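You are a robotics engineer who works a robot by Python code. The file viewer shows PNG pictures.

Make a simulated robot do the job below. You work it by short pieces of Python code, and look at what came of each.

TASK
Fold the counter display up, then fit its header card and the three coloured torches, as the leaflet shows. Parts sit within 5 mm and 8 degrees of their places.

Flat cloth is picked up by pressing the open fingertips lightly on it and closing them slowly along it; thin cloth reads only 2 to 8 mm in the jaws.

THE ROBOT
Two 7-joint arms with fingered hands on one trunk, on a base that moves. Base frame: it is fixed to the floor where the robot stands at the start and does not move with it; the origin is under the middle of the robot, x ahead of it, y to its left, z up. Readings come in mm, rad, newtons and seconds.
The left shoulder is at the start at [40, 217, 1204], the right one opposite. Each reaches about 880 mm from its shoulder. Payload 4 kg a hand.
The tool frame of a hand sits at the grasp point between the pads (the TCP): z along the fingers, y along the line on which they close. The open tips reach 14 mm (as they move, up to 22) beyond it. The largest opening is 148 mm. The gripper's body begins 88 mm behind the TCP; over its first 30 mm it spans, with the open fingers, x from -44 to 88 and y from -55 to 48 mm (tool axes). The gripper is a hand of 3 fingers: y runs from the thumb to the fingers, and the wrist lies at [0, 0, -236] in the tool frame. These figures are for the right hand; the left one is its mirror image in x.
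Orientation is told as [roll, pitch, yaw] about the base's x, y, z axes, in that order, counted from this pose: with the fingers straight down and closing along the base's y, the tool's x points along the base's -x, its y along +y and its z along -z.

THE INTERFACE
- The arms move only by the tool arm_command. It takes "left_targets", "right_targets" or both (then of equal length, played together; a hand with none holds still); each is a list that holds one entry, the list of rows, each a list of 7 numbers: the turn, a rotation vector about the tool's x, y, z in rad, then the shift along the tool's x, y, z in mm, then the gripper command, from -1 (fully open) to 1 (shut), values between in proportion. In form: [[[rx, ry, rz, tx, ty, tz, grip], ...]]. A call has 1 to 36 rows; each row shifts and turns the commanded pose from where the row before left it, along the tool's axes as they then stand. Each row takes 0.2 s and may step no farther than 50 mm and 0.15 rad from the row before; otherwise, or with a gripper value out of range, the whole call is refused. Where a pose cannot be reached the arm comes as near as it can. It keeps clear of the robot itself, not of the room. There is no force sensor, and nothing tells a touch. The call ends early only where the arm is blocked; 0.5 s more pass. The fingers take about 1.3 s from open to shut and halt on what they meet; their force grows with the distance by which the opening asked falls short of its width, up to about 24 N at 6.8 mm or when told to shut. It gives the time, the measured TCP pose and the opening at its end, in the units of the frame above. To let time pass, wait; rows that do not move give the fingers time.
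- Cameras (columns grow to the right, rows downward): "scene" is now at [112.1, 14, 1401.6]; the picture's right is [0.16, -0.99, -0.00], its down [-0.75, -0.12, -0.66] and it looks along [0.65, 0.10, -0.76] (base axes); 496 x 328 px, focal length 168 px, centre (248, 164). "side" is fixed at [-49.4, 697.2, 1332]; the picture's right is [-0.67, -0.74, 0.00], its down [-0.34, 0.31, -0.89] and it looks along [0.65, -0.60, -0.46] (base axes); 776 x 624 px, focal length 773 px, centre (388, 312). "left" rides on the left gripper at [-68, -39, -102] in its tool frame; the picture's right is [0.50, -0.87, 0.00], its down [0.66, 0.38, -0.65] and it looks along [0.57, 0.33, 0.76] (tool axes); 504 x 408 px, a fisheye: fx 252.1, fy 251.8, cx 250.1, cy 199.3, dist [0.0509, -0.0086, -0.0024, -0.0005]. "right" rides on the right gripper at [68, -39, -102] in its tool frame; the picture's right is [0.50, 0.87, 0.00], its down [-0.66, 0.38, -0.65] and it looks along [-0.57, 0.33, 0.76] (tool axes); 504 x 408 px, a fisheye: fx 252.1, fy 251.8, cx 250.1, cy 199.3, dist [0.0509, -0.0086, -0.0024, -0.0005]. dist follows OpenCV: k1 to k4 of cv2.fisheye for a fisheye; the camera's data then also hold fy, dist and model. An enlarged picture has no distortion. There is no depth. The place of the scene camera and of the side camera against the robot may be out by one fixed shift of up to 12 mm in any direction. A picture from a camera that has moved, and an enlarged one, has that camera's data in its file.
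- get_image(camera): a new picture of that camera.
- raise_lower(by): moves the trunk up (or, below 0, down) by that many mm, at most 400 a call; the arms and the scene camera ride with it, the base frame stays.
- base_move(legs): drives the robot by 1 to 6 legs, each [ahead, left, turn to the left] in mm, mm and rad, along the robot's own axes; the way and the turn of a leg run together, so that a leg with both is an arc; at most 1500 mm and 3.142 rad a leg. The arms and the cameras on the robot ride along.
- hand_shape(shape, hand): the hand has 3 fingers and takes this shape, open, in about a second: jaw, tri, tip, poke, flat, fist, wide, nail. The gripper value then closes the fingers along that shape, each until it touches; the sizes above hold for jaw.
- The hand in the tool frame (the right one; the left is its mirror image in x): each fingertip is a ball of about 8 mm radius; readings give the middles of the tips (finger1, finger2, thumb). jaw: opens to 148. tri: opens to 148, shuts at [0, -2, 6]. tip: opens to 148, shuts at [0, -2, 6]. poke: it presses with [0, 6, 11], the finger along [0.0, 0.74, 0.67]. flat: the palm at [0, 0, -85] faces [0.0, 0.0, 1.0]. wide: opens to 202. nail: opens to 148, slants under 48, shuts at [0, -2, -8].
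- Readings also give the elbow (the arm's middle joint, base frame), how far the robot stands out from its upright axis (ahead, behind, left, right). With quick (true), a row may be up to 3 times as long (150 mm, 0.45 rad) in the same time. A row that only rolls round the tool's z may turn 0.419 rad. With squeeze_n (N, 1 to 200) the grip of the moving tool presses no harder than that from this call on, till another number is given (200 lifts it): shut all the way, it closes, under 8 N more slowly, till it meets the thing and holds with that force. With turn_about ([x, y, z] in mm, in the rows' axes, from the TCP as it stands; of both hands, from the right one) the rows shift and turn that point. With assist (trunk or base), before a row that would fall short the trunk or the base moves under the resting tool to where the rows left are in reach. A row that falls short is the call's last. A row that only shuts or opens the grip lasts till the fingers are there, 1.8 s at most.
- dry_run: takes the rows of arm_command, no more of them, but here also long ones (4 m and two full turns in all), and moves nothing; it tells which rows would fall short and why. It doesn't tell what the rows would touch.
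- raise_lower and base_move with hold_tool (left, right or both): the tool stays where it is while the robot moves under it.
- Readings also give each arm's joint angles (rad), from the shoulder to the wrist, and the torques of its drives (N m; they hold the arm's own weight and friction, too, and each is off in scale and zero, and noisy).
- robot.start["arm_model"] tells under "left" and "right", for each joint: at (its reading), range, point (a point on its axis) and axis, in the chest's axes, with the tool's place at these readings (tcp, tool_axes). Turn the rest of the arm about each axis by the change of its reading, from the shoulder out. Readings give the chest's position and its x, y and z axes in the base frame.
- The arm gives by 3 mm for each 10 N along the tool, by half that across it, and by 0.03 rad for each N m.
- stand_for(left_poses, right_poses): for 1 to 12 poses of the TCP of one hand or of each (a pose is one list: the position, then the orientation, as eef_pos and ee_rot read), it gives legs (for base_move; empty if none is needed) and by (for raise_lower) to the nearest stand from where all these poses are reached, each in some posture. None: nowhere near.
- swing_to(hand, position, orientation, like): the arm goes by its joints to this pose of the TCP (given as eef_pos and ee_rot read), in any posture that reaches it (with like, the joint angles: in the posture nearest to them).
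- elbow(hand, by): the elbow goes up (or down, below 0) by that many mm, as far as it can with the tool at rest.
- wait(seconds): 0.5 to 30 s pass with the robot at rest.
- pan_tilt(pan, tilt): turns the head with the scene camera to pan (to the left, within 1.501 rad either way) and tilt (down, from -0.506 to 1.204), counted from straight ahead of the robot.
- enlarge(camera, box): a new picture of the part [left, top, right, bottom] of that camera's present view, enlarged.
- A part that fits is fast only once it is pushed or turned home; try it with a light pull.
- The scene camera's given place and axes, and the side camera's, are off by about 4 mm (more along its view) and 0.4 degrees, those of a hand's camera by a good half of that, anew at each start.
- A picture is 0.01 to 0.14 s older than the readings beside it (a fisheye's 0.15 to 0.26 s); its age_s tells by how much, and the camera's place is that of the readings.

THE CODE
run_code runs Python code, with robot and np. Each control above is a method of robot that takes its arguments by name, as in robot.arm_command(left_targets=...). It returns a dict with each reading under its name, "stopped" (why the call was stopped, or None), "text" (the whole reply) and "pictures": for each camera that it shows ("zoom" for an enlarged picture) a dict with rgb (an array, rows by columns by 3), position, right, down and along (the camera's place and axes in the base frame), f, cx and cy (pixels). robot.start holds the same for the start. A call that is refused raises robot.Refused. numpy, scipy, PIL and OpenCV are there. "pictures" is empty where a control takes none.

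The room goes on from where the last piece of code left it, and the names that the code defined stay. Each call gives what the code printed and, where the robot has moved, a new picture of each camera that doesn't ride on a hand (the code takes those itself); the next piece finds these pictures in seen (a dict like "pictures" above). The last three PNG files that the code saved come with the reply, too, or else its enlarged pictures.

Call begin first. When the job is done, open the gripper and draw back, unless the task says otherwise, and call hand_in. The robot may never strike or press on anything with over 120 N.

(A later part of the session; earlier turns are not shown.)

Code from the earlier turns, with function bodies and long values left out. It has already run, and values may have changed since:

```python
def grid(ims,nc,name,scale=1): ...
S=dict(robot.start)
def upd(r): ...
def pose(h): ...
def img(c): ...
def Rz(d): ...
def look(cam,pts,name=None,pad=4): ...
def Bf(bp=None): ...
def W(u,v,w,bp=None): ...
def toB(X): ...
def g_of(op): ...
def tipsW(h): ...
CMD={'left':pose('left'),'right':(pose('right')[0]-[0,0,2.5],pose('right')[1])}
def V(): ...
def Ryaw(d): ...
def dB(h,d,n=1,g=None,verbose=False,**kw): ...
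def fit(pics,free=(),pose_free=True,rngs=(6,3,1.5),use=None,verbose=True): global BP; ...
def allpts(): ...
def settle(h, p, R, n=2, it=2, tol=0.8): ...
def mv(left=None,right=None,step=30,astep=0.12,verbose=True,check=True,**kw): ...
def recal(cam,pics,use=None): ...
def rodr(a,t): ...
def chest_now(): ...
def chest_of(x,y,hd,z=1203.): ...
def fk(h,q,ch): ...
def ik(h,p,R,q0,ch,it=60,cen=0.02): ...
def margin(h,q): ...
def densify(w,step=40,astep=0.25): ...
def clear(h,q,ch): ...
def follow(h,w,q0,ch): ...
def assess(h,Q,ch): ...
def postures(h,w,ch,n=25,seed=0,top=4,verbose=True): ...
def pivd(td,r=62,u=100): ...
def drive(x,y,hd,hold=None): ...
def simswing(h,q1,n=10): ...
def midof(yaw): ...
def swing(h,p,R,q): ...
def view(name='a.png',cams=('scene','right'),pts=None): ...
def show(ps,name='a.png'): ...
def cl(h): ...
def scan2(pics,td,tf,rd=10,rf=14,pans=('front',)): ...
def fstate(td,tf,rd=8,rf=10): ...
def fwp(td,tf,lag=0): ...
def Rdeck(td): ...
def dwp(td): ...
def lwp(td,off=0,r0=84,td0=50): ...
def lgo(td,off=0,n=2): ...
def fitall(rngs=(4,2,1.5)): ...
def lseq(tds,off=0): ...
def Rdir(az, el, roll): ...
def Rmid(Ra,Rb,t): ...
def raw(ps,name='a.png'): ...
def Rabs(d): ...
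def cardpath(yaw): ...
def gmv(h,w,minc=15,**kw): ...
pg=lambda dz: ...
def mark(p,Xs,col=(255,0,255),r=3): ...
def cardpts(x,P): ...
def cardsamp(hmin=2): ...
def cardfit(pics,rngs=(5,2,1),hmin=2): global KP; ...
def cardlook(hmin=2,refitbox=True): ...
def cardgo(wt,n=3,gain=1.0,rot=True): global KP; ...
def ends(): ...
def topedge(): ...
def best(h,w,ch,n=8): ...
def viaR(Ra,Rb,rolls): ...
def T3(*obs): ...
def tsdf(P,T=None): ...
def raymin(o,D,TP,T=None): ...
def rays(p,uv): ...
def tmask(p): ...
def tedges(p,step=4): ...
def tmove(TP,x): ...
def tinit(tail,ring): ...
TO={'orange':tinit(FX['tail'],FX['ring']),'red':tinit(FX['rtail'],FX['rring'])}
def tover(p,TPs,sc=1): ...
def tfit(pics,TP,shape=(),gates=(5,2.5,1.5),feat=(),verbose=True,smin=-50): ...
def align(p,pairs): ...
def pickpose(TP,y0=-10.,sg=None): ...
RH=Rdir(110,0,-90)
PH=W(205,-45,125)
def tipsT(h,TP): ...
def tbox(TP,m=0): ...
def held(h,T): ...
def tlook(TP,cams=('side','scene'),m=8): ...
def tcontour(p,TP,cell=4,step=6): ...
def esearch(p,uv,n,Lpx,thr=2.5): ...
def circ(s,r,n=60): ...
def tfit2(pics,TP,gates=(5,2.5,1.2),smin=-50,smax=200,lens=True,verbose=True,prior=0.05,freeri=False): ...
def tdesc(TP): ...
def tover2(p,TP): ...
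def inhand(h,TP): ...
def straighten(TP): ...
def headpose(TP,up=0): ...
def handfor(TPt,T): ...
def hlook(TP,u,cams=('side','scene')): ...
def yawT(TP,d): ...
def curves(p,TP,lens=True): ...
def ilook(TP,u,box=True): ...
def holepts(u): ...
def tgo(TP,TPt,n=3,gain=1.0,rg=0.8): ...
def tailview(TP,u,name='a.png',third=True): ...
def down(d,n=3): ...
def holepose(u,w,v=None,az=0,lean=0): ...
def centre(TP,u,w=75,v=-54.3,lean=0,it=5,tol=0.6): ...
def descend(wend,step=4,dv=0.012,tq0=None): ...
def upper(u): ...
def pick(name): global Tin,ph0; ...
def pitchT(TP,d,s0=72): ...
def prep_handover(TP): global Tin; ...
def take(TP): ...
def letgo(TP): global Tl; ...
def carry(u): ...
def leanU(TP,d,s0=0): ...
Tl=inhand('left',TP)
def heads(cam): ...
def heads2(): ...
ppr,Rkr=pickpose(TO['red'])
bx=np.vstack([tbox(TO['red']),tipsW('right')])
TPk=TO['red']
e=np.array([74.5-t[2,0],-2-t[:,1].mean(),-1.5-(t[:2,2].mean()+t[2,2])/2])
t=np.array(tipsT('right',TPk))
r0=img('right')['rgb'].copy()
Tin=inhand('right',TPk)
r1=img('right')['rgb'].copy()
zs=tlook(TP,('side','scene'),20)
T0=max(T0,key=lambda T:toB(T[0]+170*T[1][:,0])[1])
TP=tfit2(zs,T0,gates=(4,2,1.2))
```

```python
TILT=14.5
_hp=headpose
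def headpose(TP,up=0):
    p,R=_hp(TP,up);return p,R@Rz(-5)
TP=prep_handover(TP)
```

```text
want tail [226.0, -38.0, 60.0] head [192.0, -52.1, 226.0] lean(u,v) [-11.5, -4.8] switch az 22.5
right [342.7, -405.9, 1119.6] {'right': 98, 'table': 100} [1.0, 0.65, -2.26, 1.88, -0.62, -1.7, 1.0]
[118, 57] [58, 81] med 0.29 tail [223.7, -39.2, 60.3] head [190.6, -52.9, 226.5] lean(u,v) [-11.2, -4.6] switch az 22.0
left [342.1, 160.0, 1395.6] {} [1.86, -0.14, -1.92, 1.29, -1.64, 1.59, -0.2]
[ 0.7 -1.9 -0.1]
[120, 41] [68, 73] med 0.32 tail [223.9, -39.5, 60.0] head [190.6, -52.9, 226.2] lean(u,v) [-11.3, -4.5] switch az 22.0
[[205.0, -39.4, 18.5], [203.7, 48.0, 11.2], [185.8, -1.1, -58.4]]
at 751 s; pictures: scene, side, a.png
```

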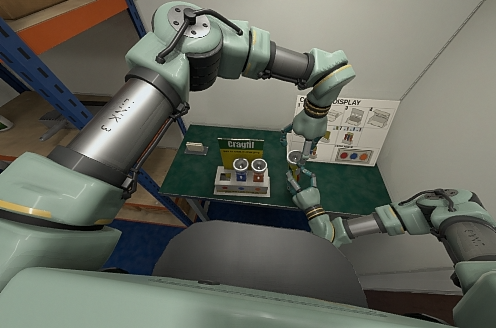

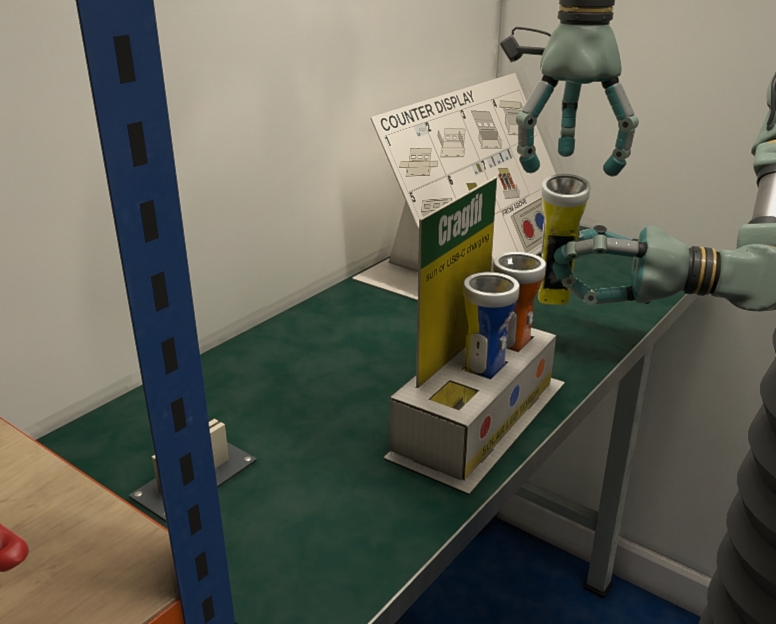

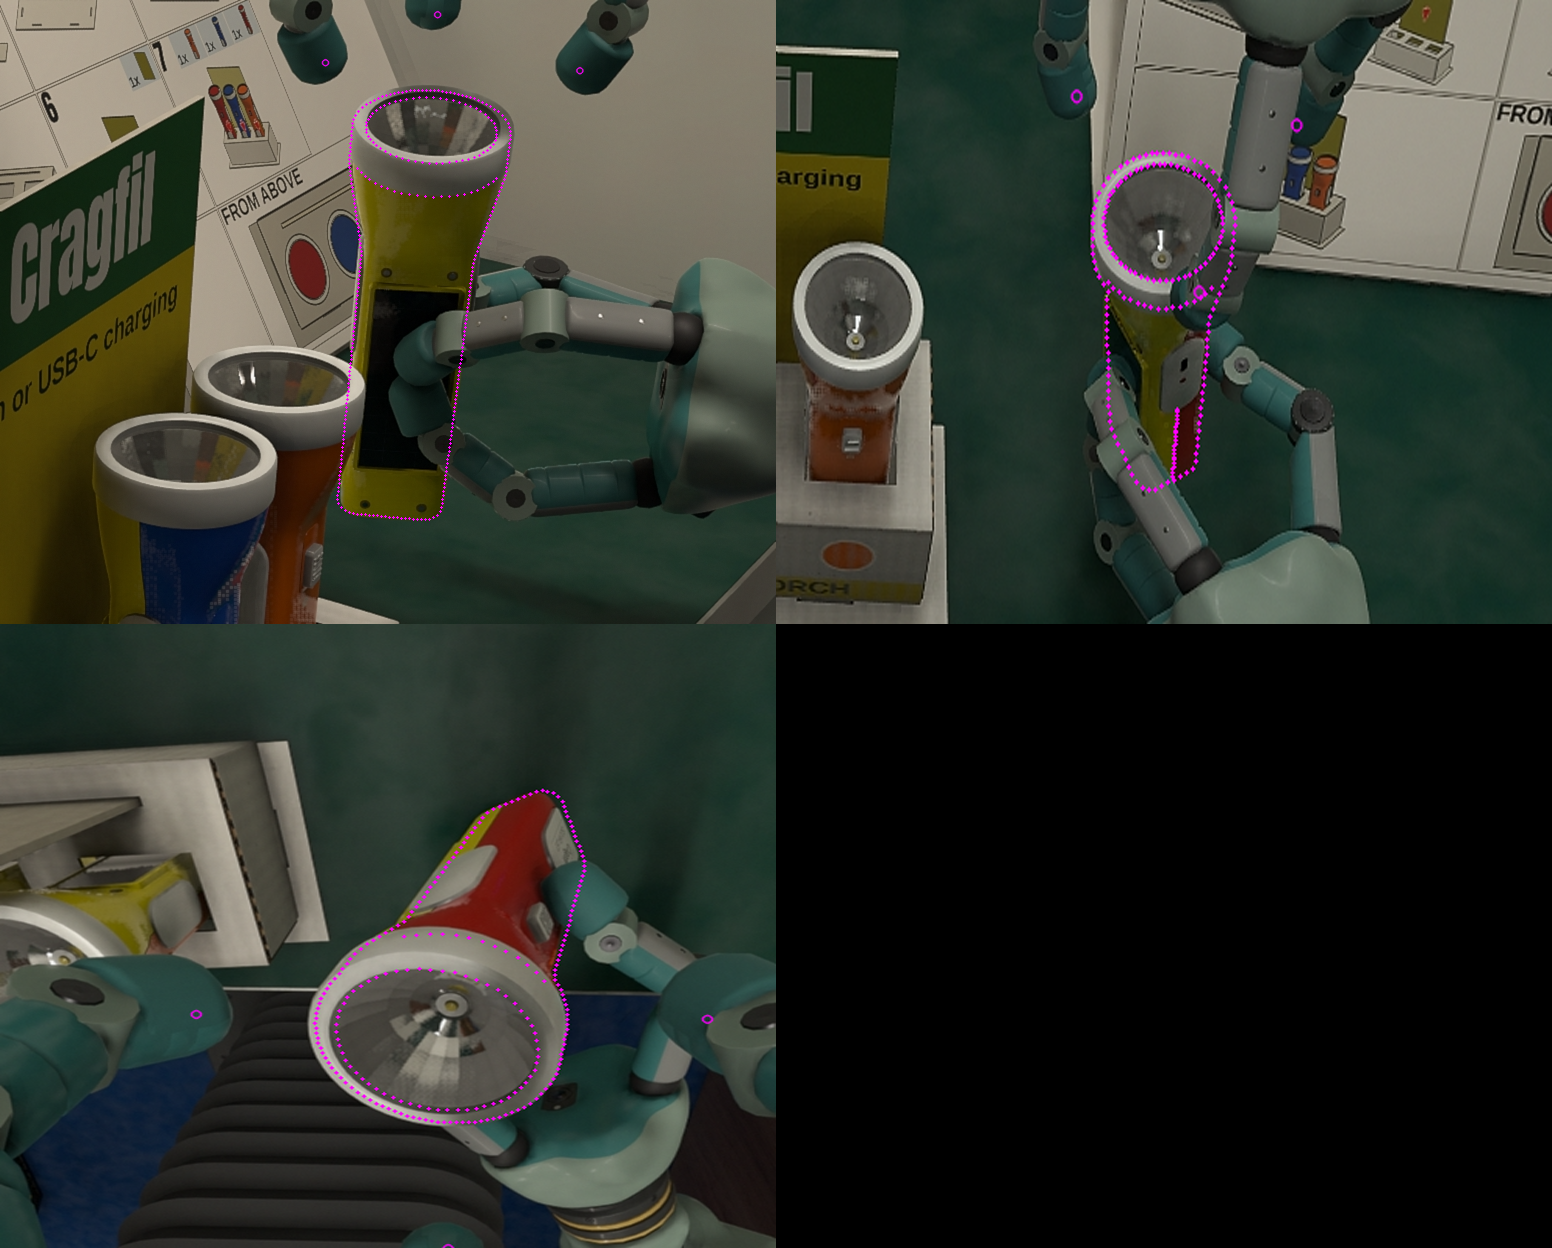

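```python
TP=take(TP)
T_=inhand('left',TP)
w=[handfor(holepose(u,w_,v),T_) for u,w_,v in((0,198,-58),(-70,198,-58),(-70,100,-55),(-70,2,-54))]
Q=follow('left',w,[2.18,0.38,-2.04,1.98,-1.73,1.39,-2.01],chest_now());print(assess('left',Q,chest_now()),Q[[0,-1]].round(2))
```

```text
[0.5 0.6 0.3] [[164.1, -42.2, 26.8], [162.9, 45.3, 19.5], [145.0, -3.8, -50.0]]
[[163.2, -33.5, 21.7], [162.8, 35.8, 15.7], [148.1, -4.4, -39.4]]
54.6 [[-28.9, 17.2, 4.4], [28.6, 16.2, 5.2], [-0.2, -33.2, 5.3]] [[163.9, -27.8, 18.0], [161.7, 29.4, 12.5], [150.0, -3.5, -32.8]]
[117, 38] [65, 66] med 0.28 tail [223.7, -40.2, 60.3] head [191.7, -51.7, 226.8] lean(u,v) [-10.9, -3.9] switch az 22.3
(np.float64(0.39), {'shelf': 35, 'back': 383, 'right': 618, 'table': 342, 'body': 207}) [[ 2.2  0.4 -2.   2.  -1.8  1.4 -1.9]
 [ 1.7  0.6 -2.1  2.1 -2.3  1.3 -1.7]]
at 758 s; pictures: scene, side, a.png
```

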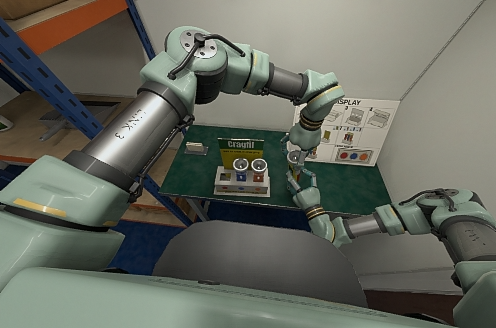

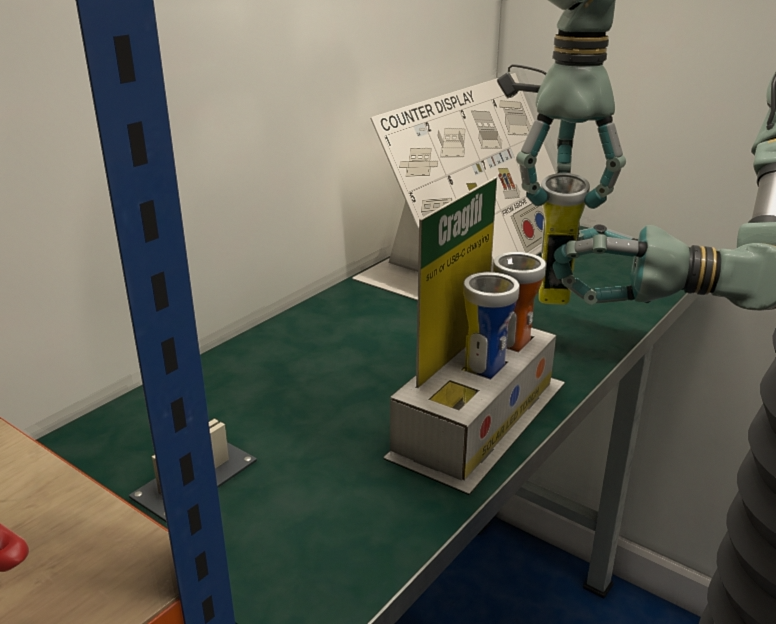

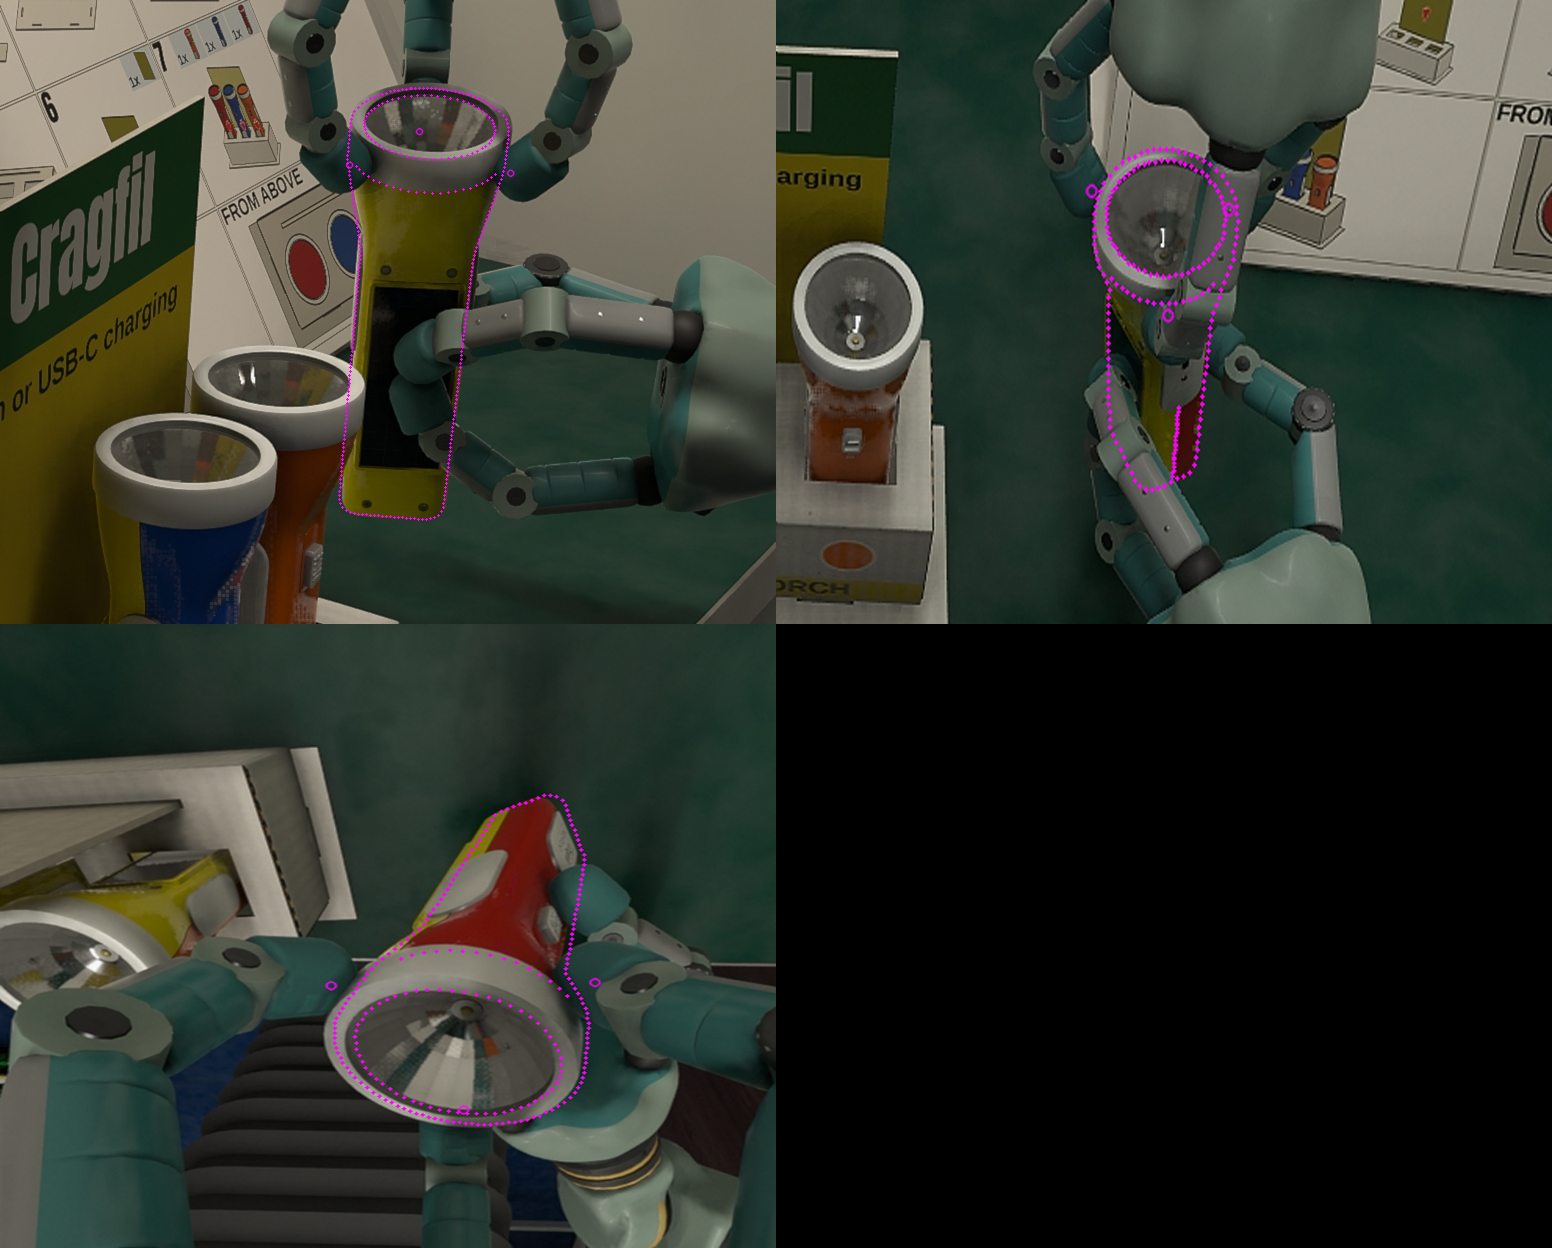

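```python
TP=letgo(TP)
H=lambda *a,**k:handfor(holepose(*a,**k),Tl)
gmv('left',[(*H(190,100,-45,az=111),None,5)]);gmv('left',[(*H(185,110,-50,az=55),None,8),(*H(170,125,-62),None,8)])
gmv('left',[(*H(160,198,-62),None,5)])
gmv('left',[(*H(0,198,-58),None,9)])
gmv('left',[(*H(-72,198,-57),None,5)])
gmv('left',[(*H(-72,150,-56),None,4)])
gmv('left',[(*H(-70.5,88,-55),None,5)])
upd(robot.wait(seconds=0.5));TP=held('left',Tl);print(tdesc(TP),S['left_fingertips'])
p1=look('side',allpts(),None,8);p2=look('scene',allpts(),None,6);fit([p1,p2],use=['base','deck'],rngs=(2,1.2));recal('scene',[p2],['base','deck'])
TP=tfit2(hlook(TP,-70),TP,gates=(4,2,1.2,0.8))
tailview(TP,-70.2)
```

```text
[[33.9, -1.2, 33.8], [114.7, 0.8, 32.5], [73.5, 1.1, -37.2]]
right [302.2, -449.3, 1103.1] {'right': 62, 'body': 110} [0.85, 0.77, -2.18, 1.98, -0.78, -1.68, 0.91]
[[-28.9, 17.2, 4.4], [28.9, 16.5, 4.8], [-0.2, -33.2, 5.3]] 54.6
[119, 41] [61, 60] med 0.24 tail [222.8, -40.6, 59.9] head [192.0, -51.6, 226.7] lean(u,v) [-10.4, -3.7] switch az 21.8
left [339.7, 103.0, 1370.9] {} [1.82, -0.31, -2.06, 1.0, -1.61, 1.78, -0.45]
left [328.1, 182.1, 1433.7] {} [1.98, -0.07, -2.0, 1.66, -1.79, 1.33, -1.71]
left [309.3, 199.3, 1476.6] {} [2.11, -0.01, -1.93, 1.66, -1.68, 1.42, -1.84]
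left [255.3, 341.9, 1486.1] {'shelf': 98} [2.17, 0.4, -2.03, 2.02, -1.76, 1.37, -1.89]
left [215.8, 400.3, 1478.8] {'shelf': 59} [2.22, 0.59, -2.1, 2.09, -1.79, 1.38, -2.0]
left [229.0, 403.1, 1453.9] {'shelf': 50} [2.12, 0.58, -2.14, 2.13, -1.91, 1.31, -1.9]
left [258.5, 397.7, 1421.3] {'shelf': 42} [1.99, 0.56, -2.18, 2.13, -2.06, 1.25, -1.78]
tail [-70.9, -56.5, 87.3] head [-70.8, -56.7, 257.3] lean(u,v) [0.1, -0.1] switch az -89.9 [[-28.9, 17.2, 4.4], [29.2, 16.6, 5.3], [-0.2, -33.2, 5.3]]
fit [487.4 131.5 804.6] 13.86 {'back': 90.4, 'wl': 89.7, 'wr': 89.8, 'deck': 89.4, 'front': 90.0} [(70, 0.09), (50, 0.15)] {'base': 80, 'wl': 0, 'wr': 0, 'deck': 40, 'front': 0}
scene [-2.2 -1.7  3.4  0.8  0.3  4.6] 0.04090104962572929
[101, 56] [122, 72] med 0.2 tail [-70.4, -55.6, 89.5] head [-71.9, -55.2, 259.5] lean(u,v) [-0.5, 0.1] switch az -87.0
at 778 s; pictures: scene, side, a.png
```

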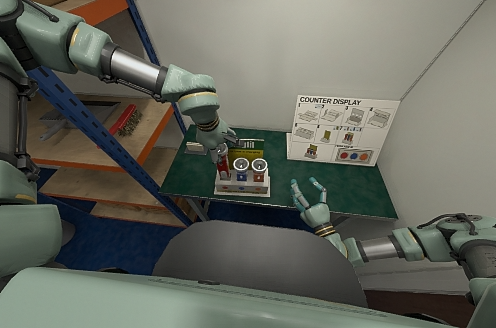

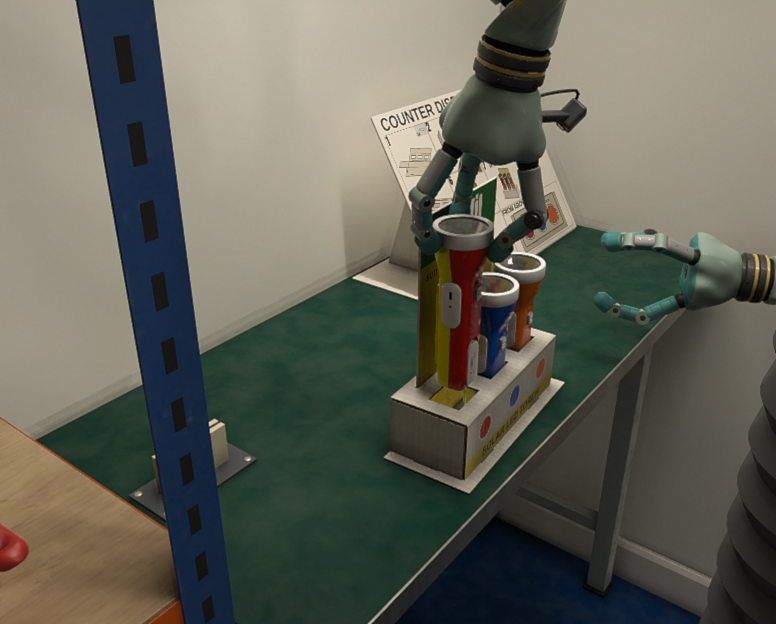

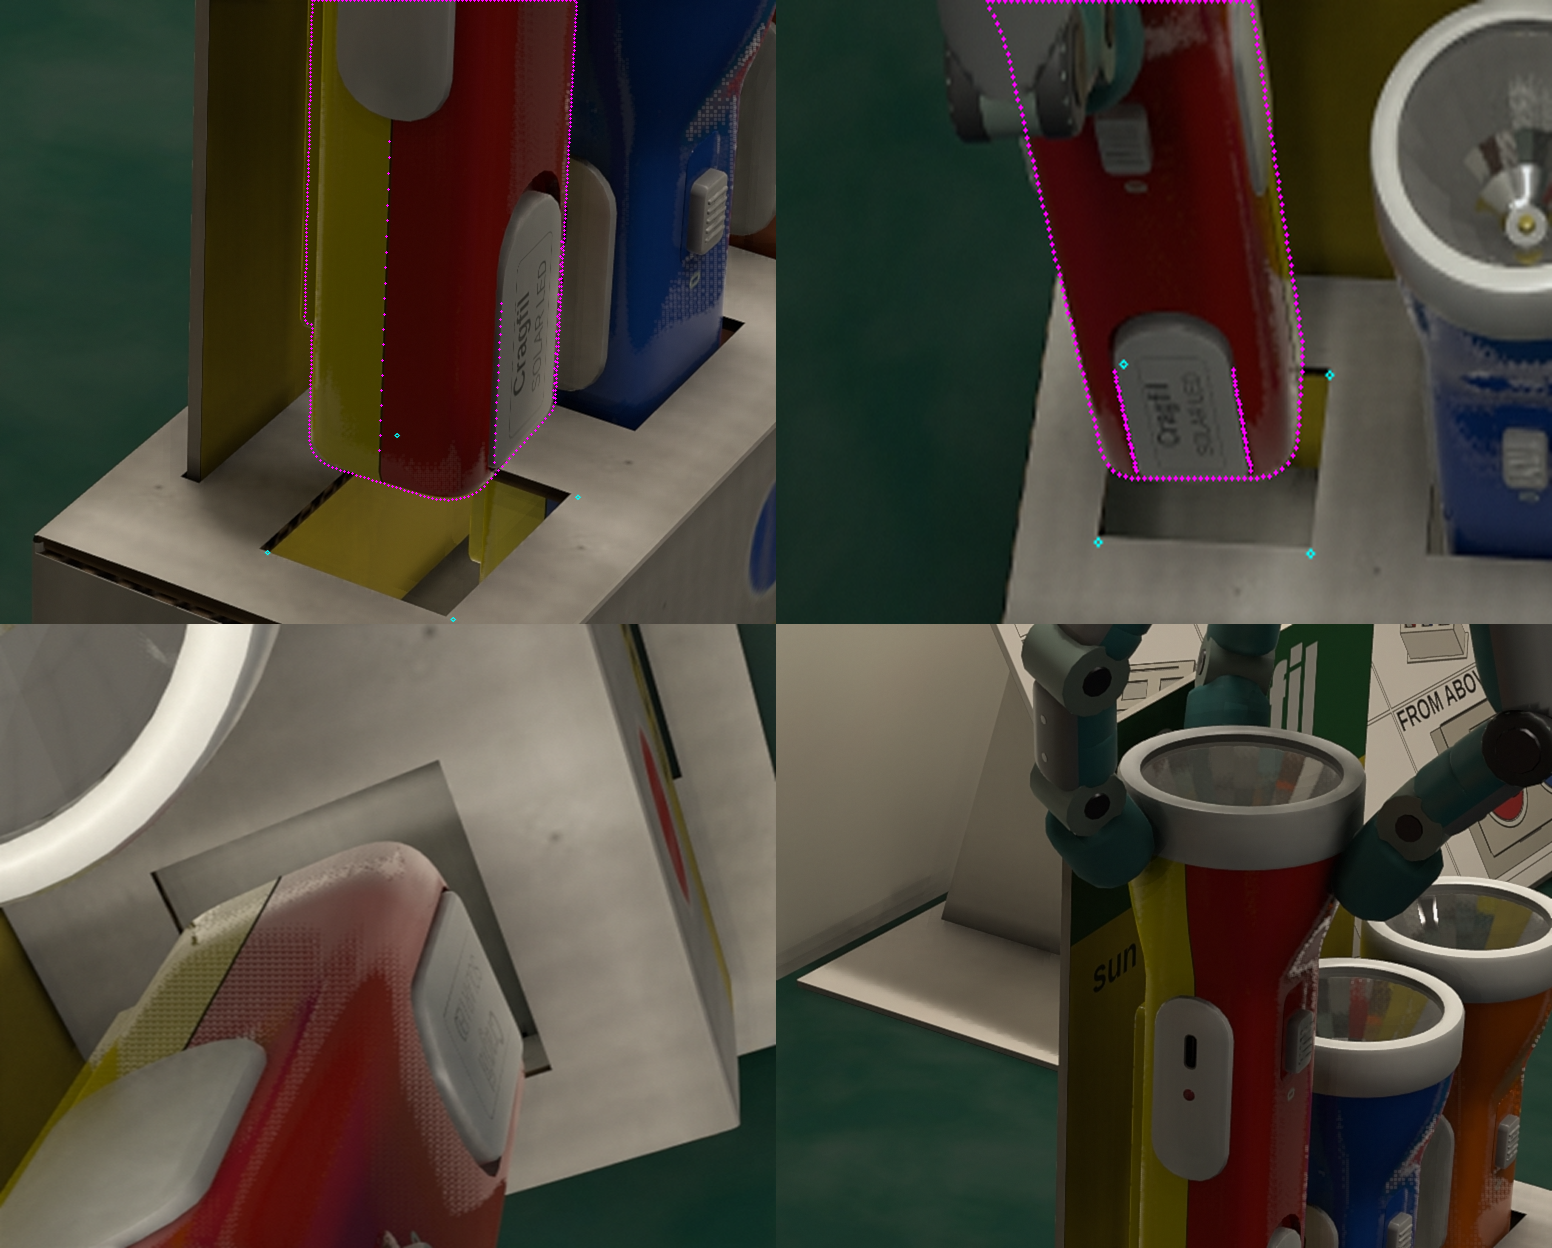

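```python
TP=tgo(TP,holepose(-70.3,77,-53.2,0,0.3),3,0.9,0.9);TP=tfit2(hlook(TP,-70),TP,gates=(2.5,1.2,0.8))
TP=centre(TP,-70.3,w=74.5,v=-53.2,lean=0.3)
hp_=holepts(-70.2);Tl=inhand('left',TP);print('lag0',(toB(pose('left')[0])-toB(CMD['left'][0])).round(1),S['left_joint torques'][0]);cl('left')
raw([look('side',hp_,None,4),look('left',hp_,None,3)])
```

```text
[120, 49] [121, 74] med 0.19 tail [-67.8, -52.3, 77.2] head [-69.4, -54.2, 247.2] lean(u,v) [-0.5, -0.7] switch az -90.2
[120, 57] [111, 68] med 0.14 tail [-69.8, -54.3, 76.1] head [-69.2, -54.7, 246.1] lean(u,v) [0.2, -0.2] switch az -89.3
[124, 45] [120, 64] med 0.14 tail [-70.8, -53.8, 74.9] head [-69.9, -54.2, 244.9] lean(u,v) [0.3, -0.1] switch az -90.0
[108, 52] [123, 69] med 0.15 tail [-71.8, -52.9, 72.9] head [-70.7, -54.8, 242.9] lean(u,v) [0.4, -0.6] switch az -89.9
[106, 45] [122, 67] med 0.15 tail [-70.8, -51.5, 75.6] head [-71.3, -53.2, 245.6] lean(u,v) [-0.2, -0.6] switch az -90.0
[107, 56] [111, 67] med 0.15 tail [-70.3, -54.0, 74.0] head [-70.7, -54.0, 244.0] lean(u,v) [-0.1, -0.0] switch az -90.5
lag0 [-1.1 -2.1 -1.5] 16.16
left [261.4, 400.4, 1408.6] {'shelf': 41} [1.95, 0.56, -2.2, 2.12, -2.1, 1.21, -1.81]
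at 786 s; pictures: scene, side, a.png
```

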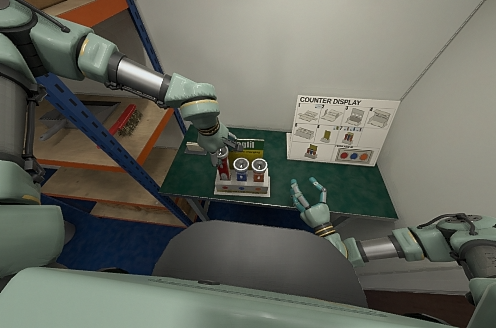

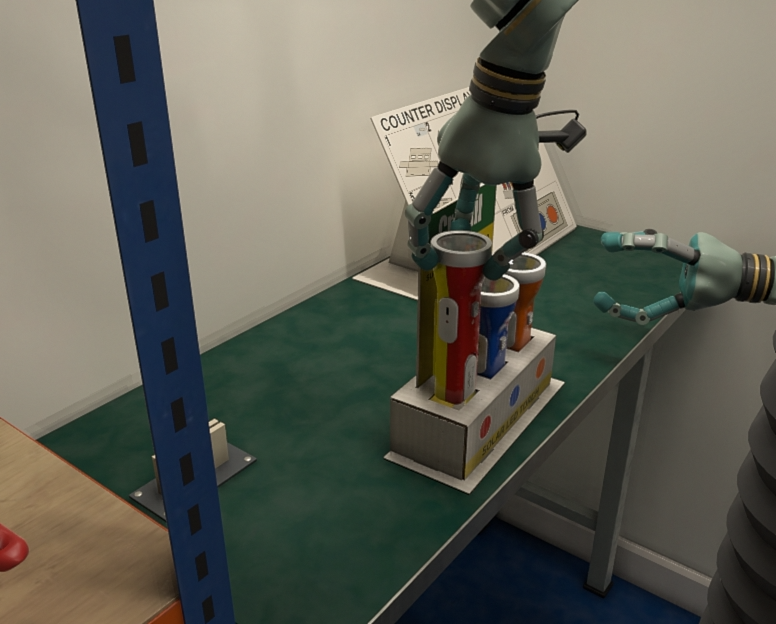

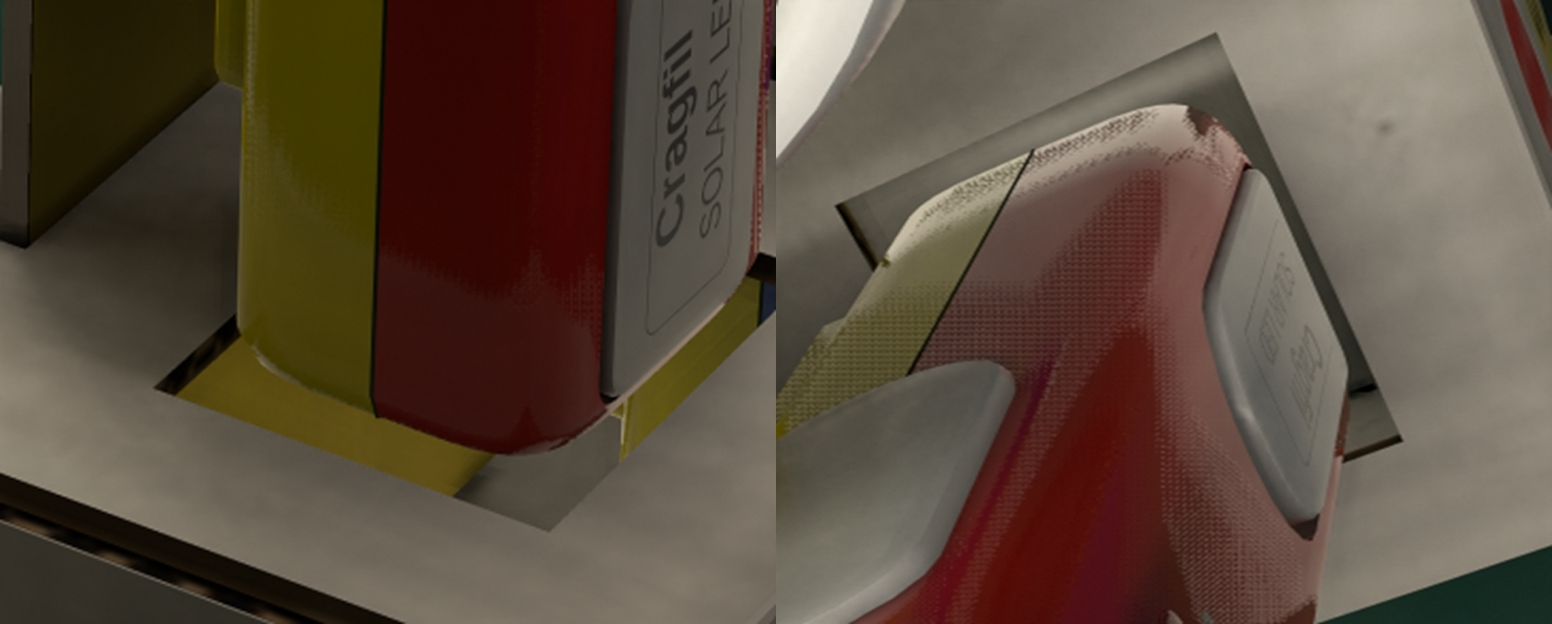

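```python
ok=descend(60,step=3.5,dv=0.0,tq0=15.9)
if ok: ok=descend(30,step=4,dv=0.0,tq0=15.9)
upd(robot.wait(seconds=0.5));cl('left');print(S['left_fingertips'])
T_=held('left',Tl);TP=tfit2(hlook(T_,-70),T_,gates=(2.5,1.2),smin=max(-50,70-toB(T_[0])[2]+8),prior=0.3)
raw([look('side',hp_,None,10),look('left',hp_,None,10),upper(-70),look('left',np.vstack([tipsW('left'),[W(-25,-55,172),W(0,-26,172)]]),None,25)])
```

```text
[-68.9 -52.9  70.8] lag -1.2 tq 15.79
[-67.7 -53.5  66. ] lag -2.5 tq 15.79
[-69.4 -53.5  63.5] lag -1.5 tq 15.92
[-68.4 -52.9  61.4] lag -0.2 tq 15.8
[-69.8 -54.   61. ] lag 0.8 tq 15.7
[-67.4 -53.4  58.5] lag -0.7 tq 15.92
[-69.3 -54.5  54.9] lag -0.3 tq 15.99
[-67.8 -51.8  50.7] lag -0.5 tq 16.01
[-67.9 -53.4  46.4] lag -0.8 tq 16.14
[-68.1 -54.2  42.8] lag -0.4 tq 16.05
[-68.9 -53.   38.9] lag -0.3 tq 15.94
[-68.3 -50.9  35. ] lag -0.2 tq 16.09
[-68.7 -53.1  30.1] lag -1.1 tq 16.03
left [268.6, 393.7, 1377.2] {'shelf': 45} [1.86, 0.53, -2.25, 2.09, -2.2, 1.16, -1.73]
[[-28.9, 17.2, 4.4], [29.2, 16.6, 5.3], [-0.2, -33.2, 5.3]]
[98, 25] [69, 21] med 0.13 tail [-69.0, -52.4, 29.4] head [-69.1, -53.3, 199.4] lean(u,v) [-0.0, -0.3] switch az -90.1
at 796 s; pictures: scene, side, a.png
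```

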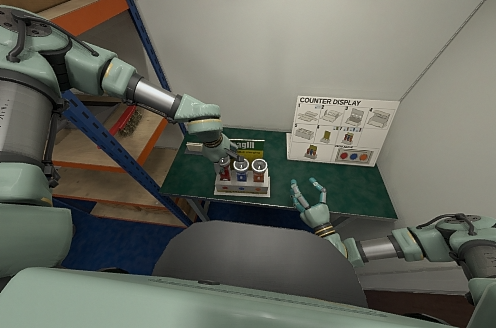

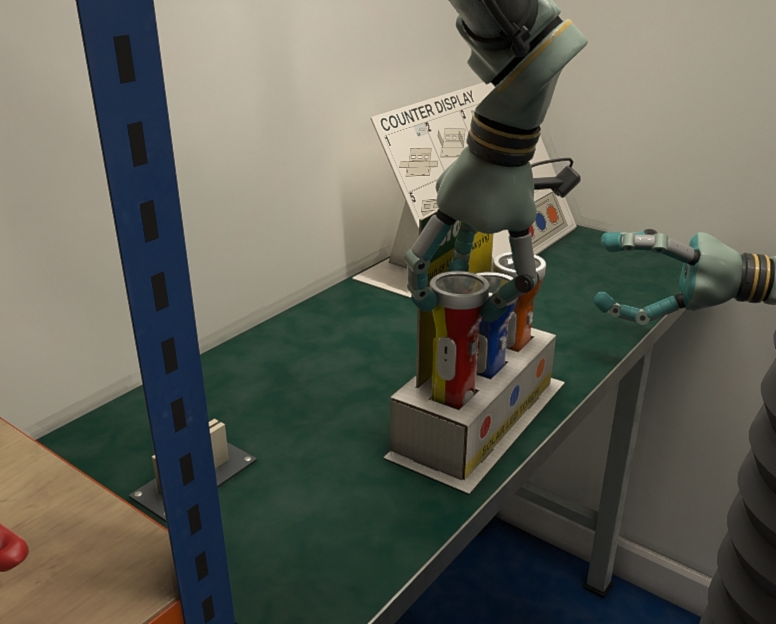

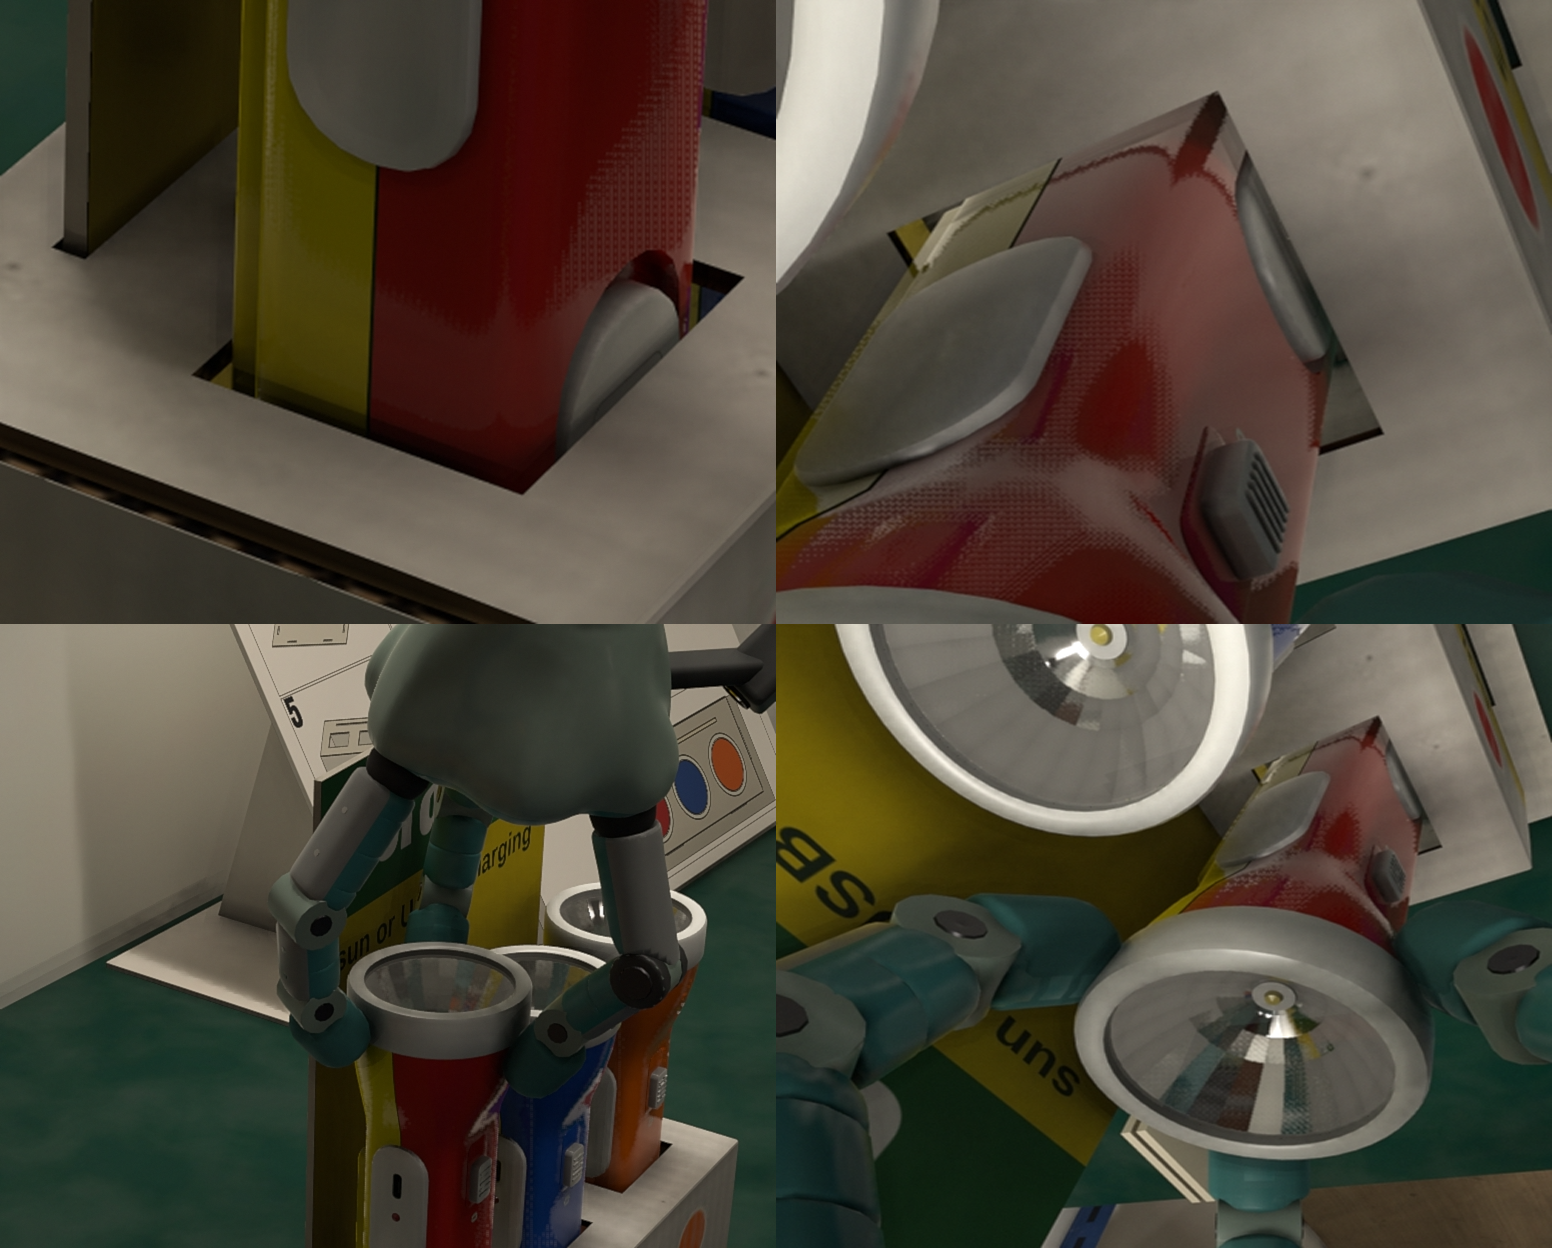

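```python
Tt=leanU(holepose(-70.3,27,-53.0,0,0.3),-0.6)
TP=tgo(TP,Tt,2,1.0,1.0);Tl=inhand('left',TP)
ok=descend(0.8,step=3.5,dv=0.0,tq0=16.1)
upd(robot.wait(seconds=0.5));print(S['left_fingertips']);cl('left')
def hv(): return [upper(-70),look('left',np.vstack([tipsW('left'),[W(-25,-55,172),W(0,-26,172)]]),None,25)]
raw(hv())
```

```text
[-70.1 -52.3  23.9] lag -0.7 tq 16.13
[-70.7 -50.6  22.1] lag 1.0 tq 16.06
[-69.9 -52.1  17.6] lag -0.0 tq 16.04
[-71.3 -51.6  13.6] lag -0.5 tq 16.03
[-70.  -52.5   9.3] lag -1.3 tq 16.17
[-70.3 -53.    7.1] lag -0.0 tq 16.24
[-70.1 -53.1   2.7] lag -0.9 tq 16.19
[-70.3 -53.5   1.5] lag -0.2 tq 14.9
[[-28.9, 17.2, 4.4], [29.2, 16.6, 5.3], [-0.2, -33.2, 5.3]]
left [277.4, 395.4, 1355.0] {'shelf': 42} [1.79, 0.53, -2.26, 2.07, -2.27, 1.13, -1.7]
at 804 s; pictures: scene, side, a.png
```

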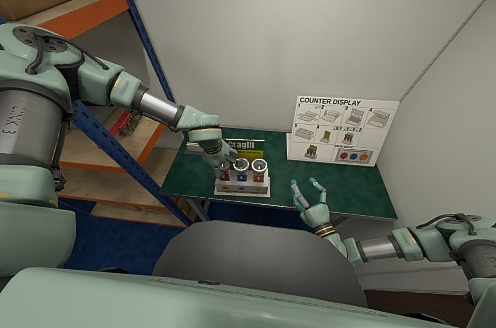

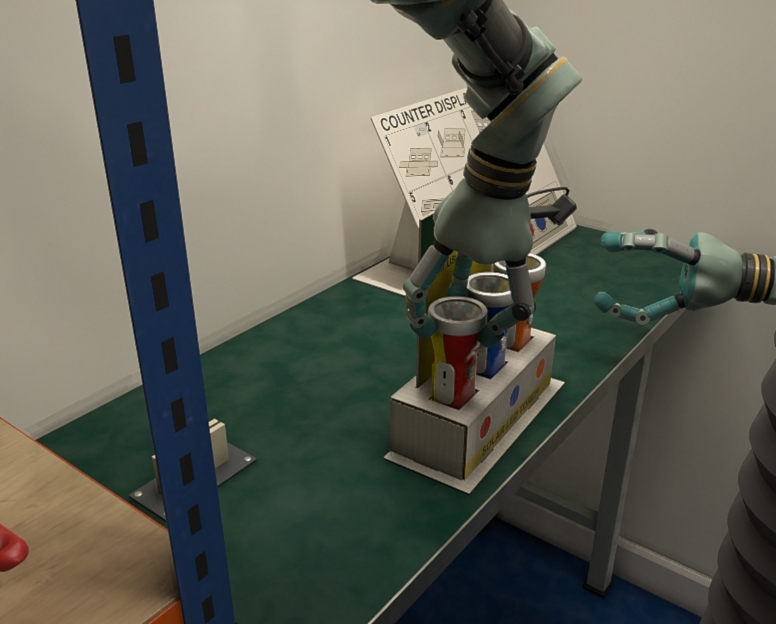

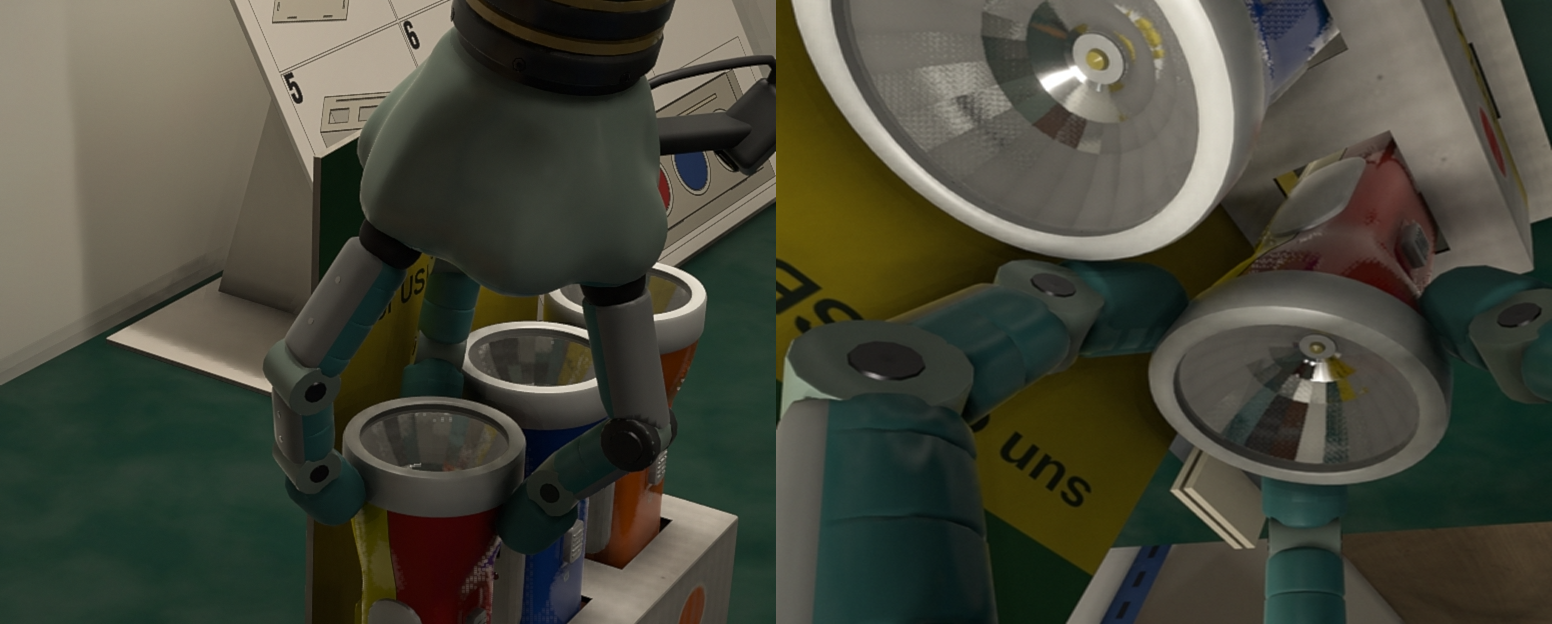

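```python
dB('left',[0,0,-2],2);print(toB(held('left',Tl)[0]),S['left_joint torques'][0])
dB('left',[0,0,2.5],1)
dB('left',[-2.0,-1.6,0],4,g=g_of(63));upd(robot.wait(seconds=0.6));print(S['left_fingertips'])
h1=hv()
dB('left',[-0.5,-0.5,12],4);upd(robot.wait(seconds=0.5));h2=hv()
raw(h1+h2)
```

```text
[-70.5 -51.2   0.2] 13.44
[[-32.9, 18.9, 5.0], [31.9, 18.3, 5.3], [0.2, -37.6, 4.7]]
at 809 s; pictures: scene, side, a.png
```

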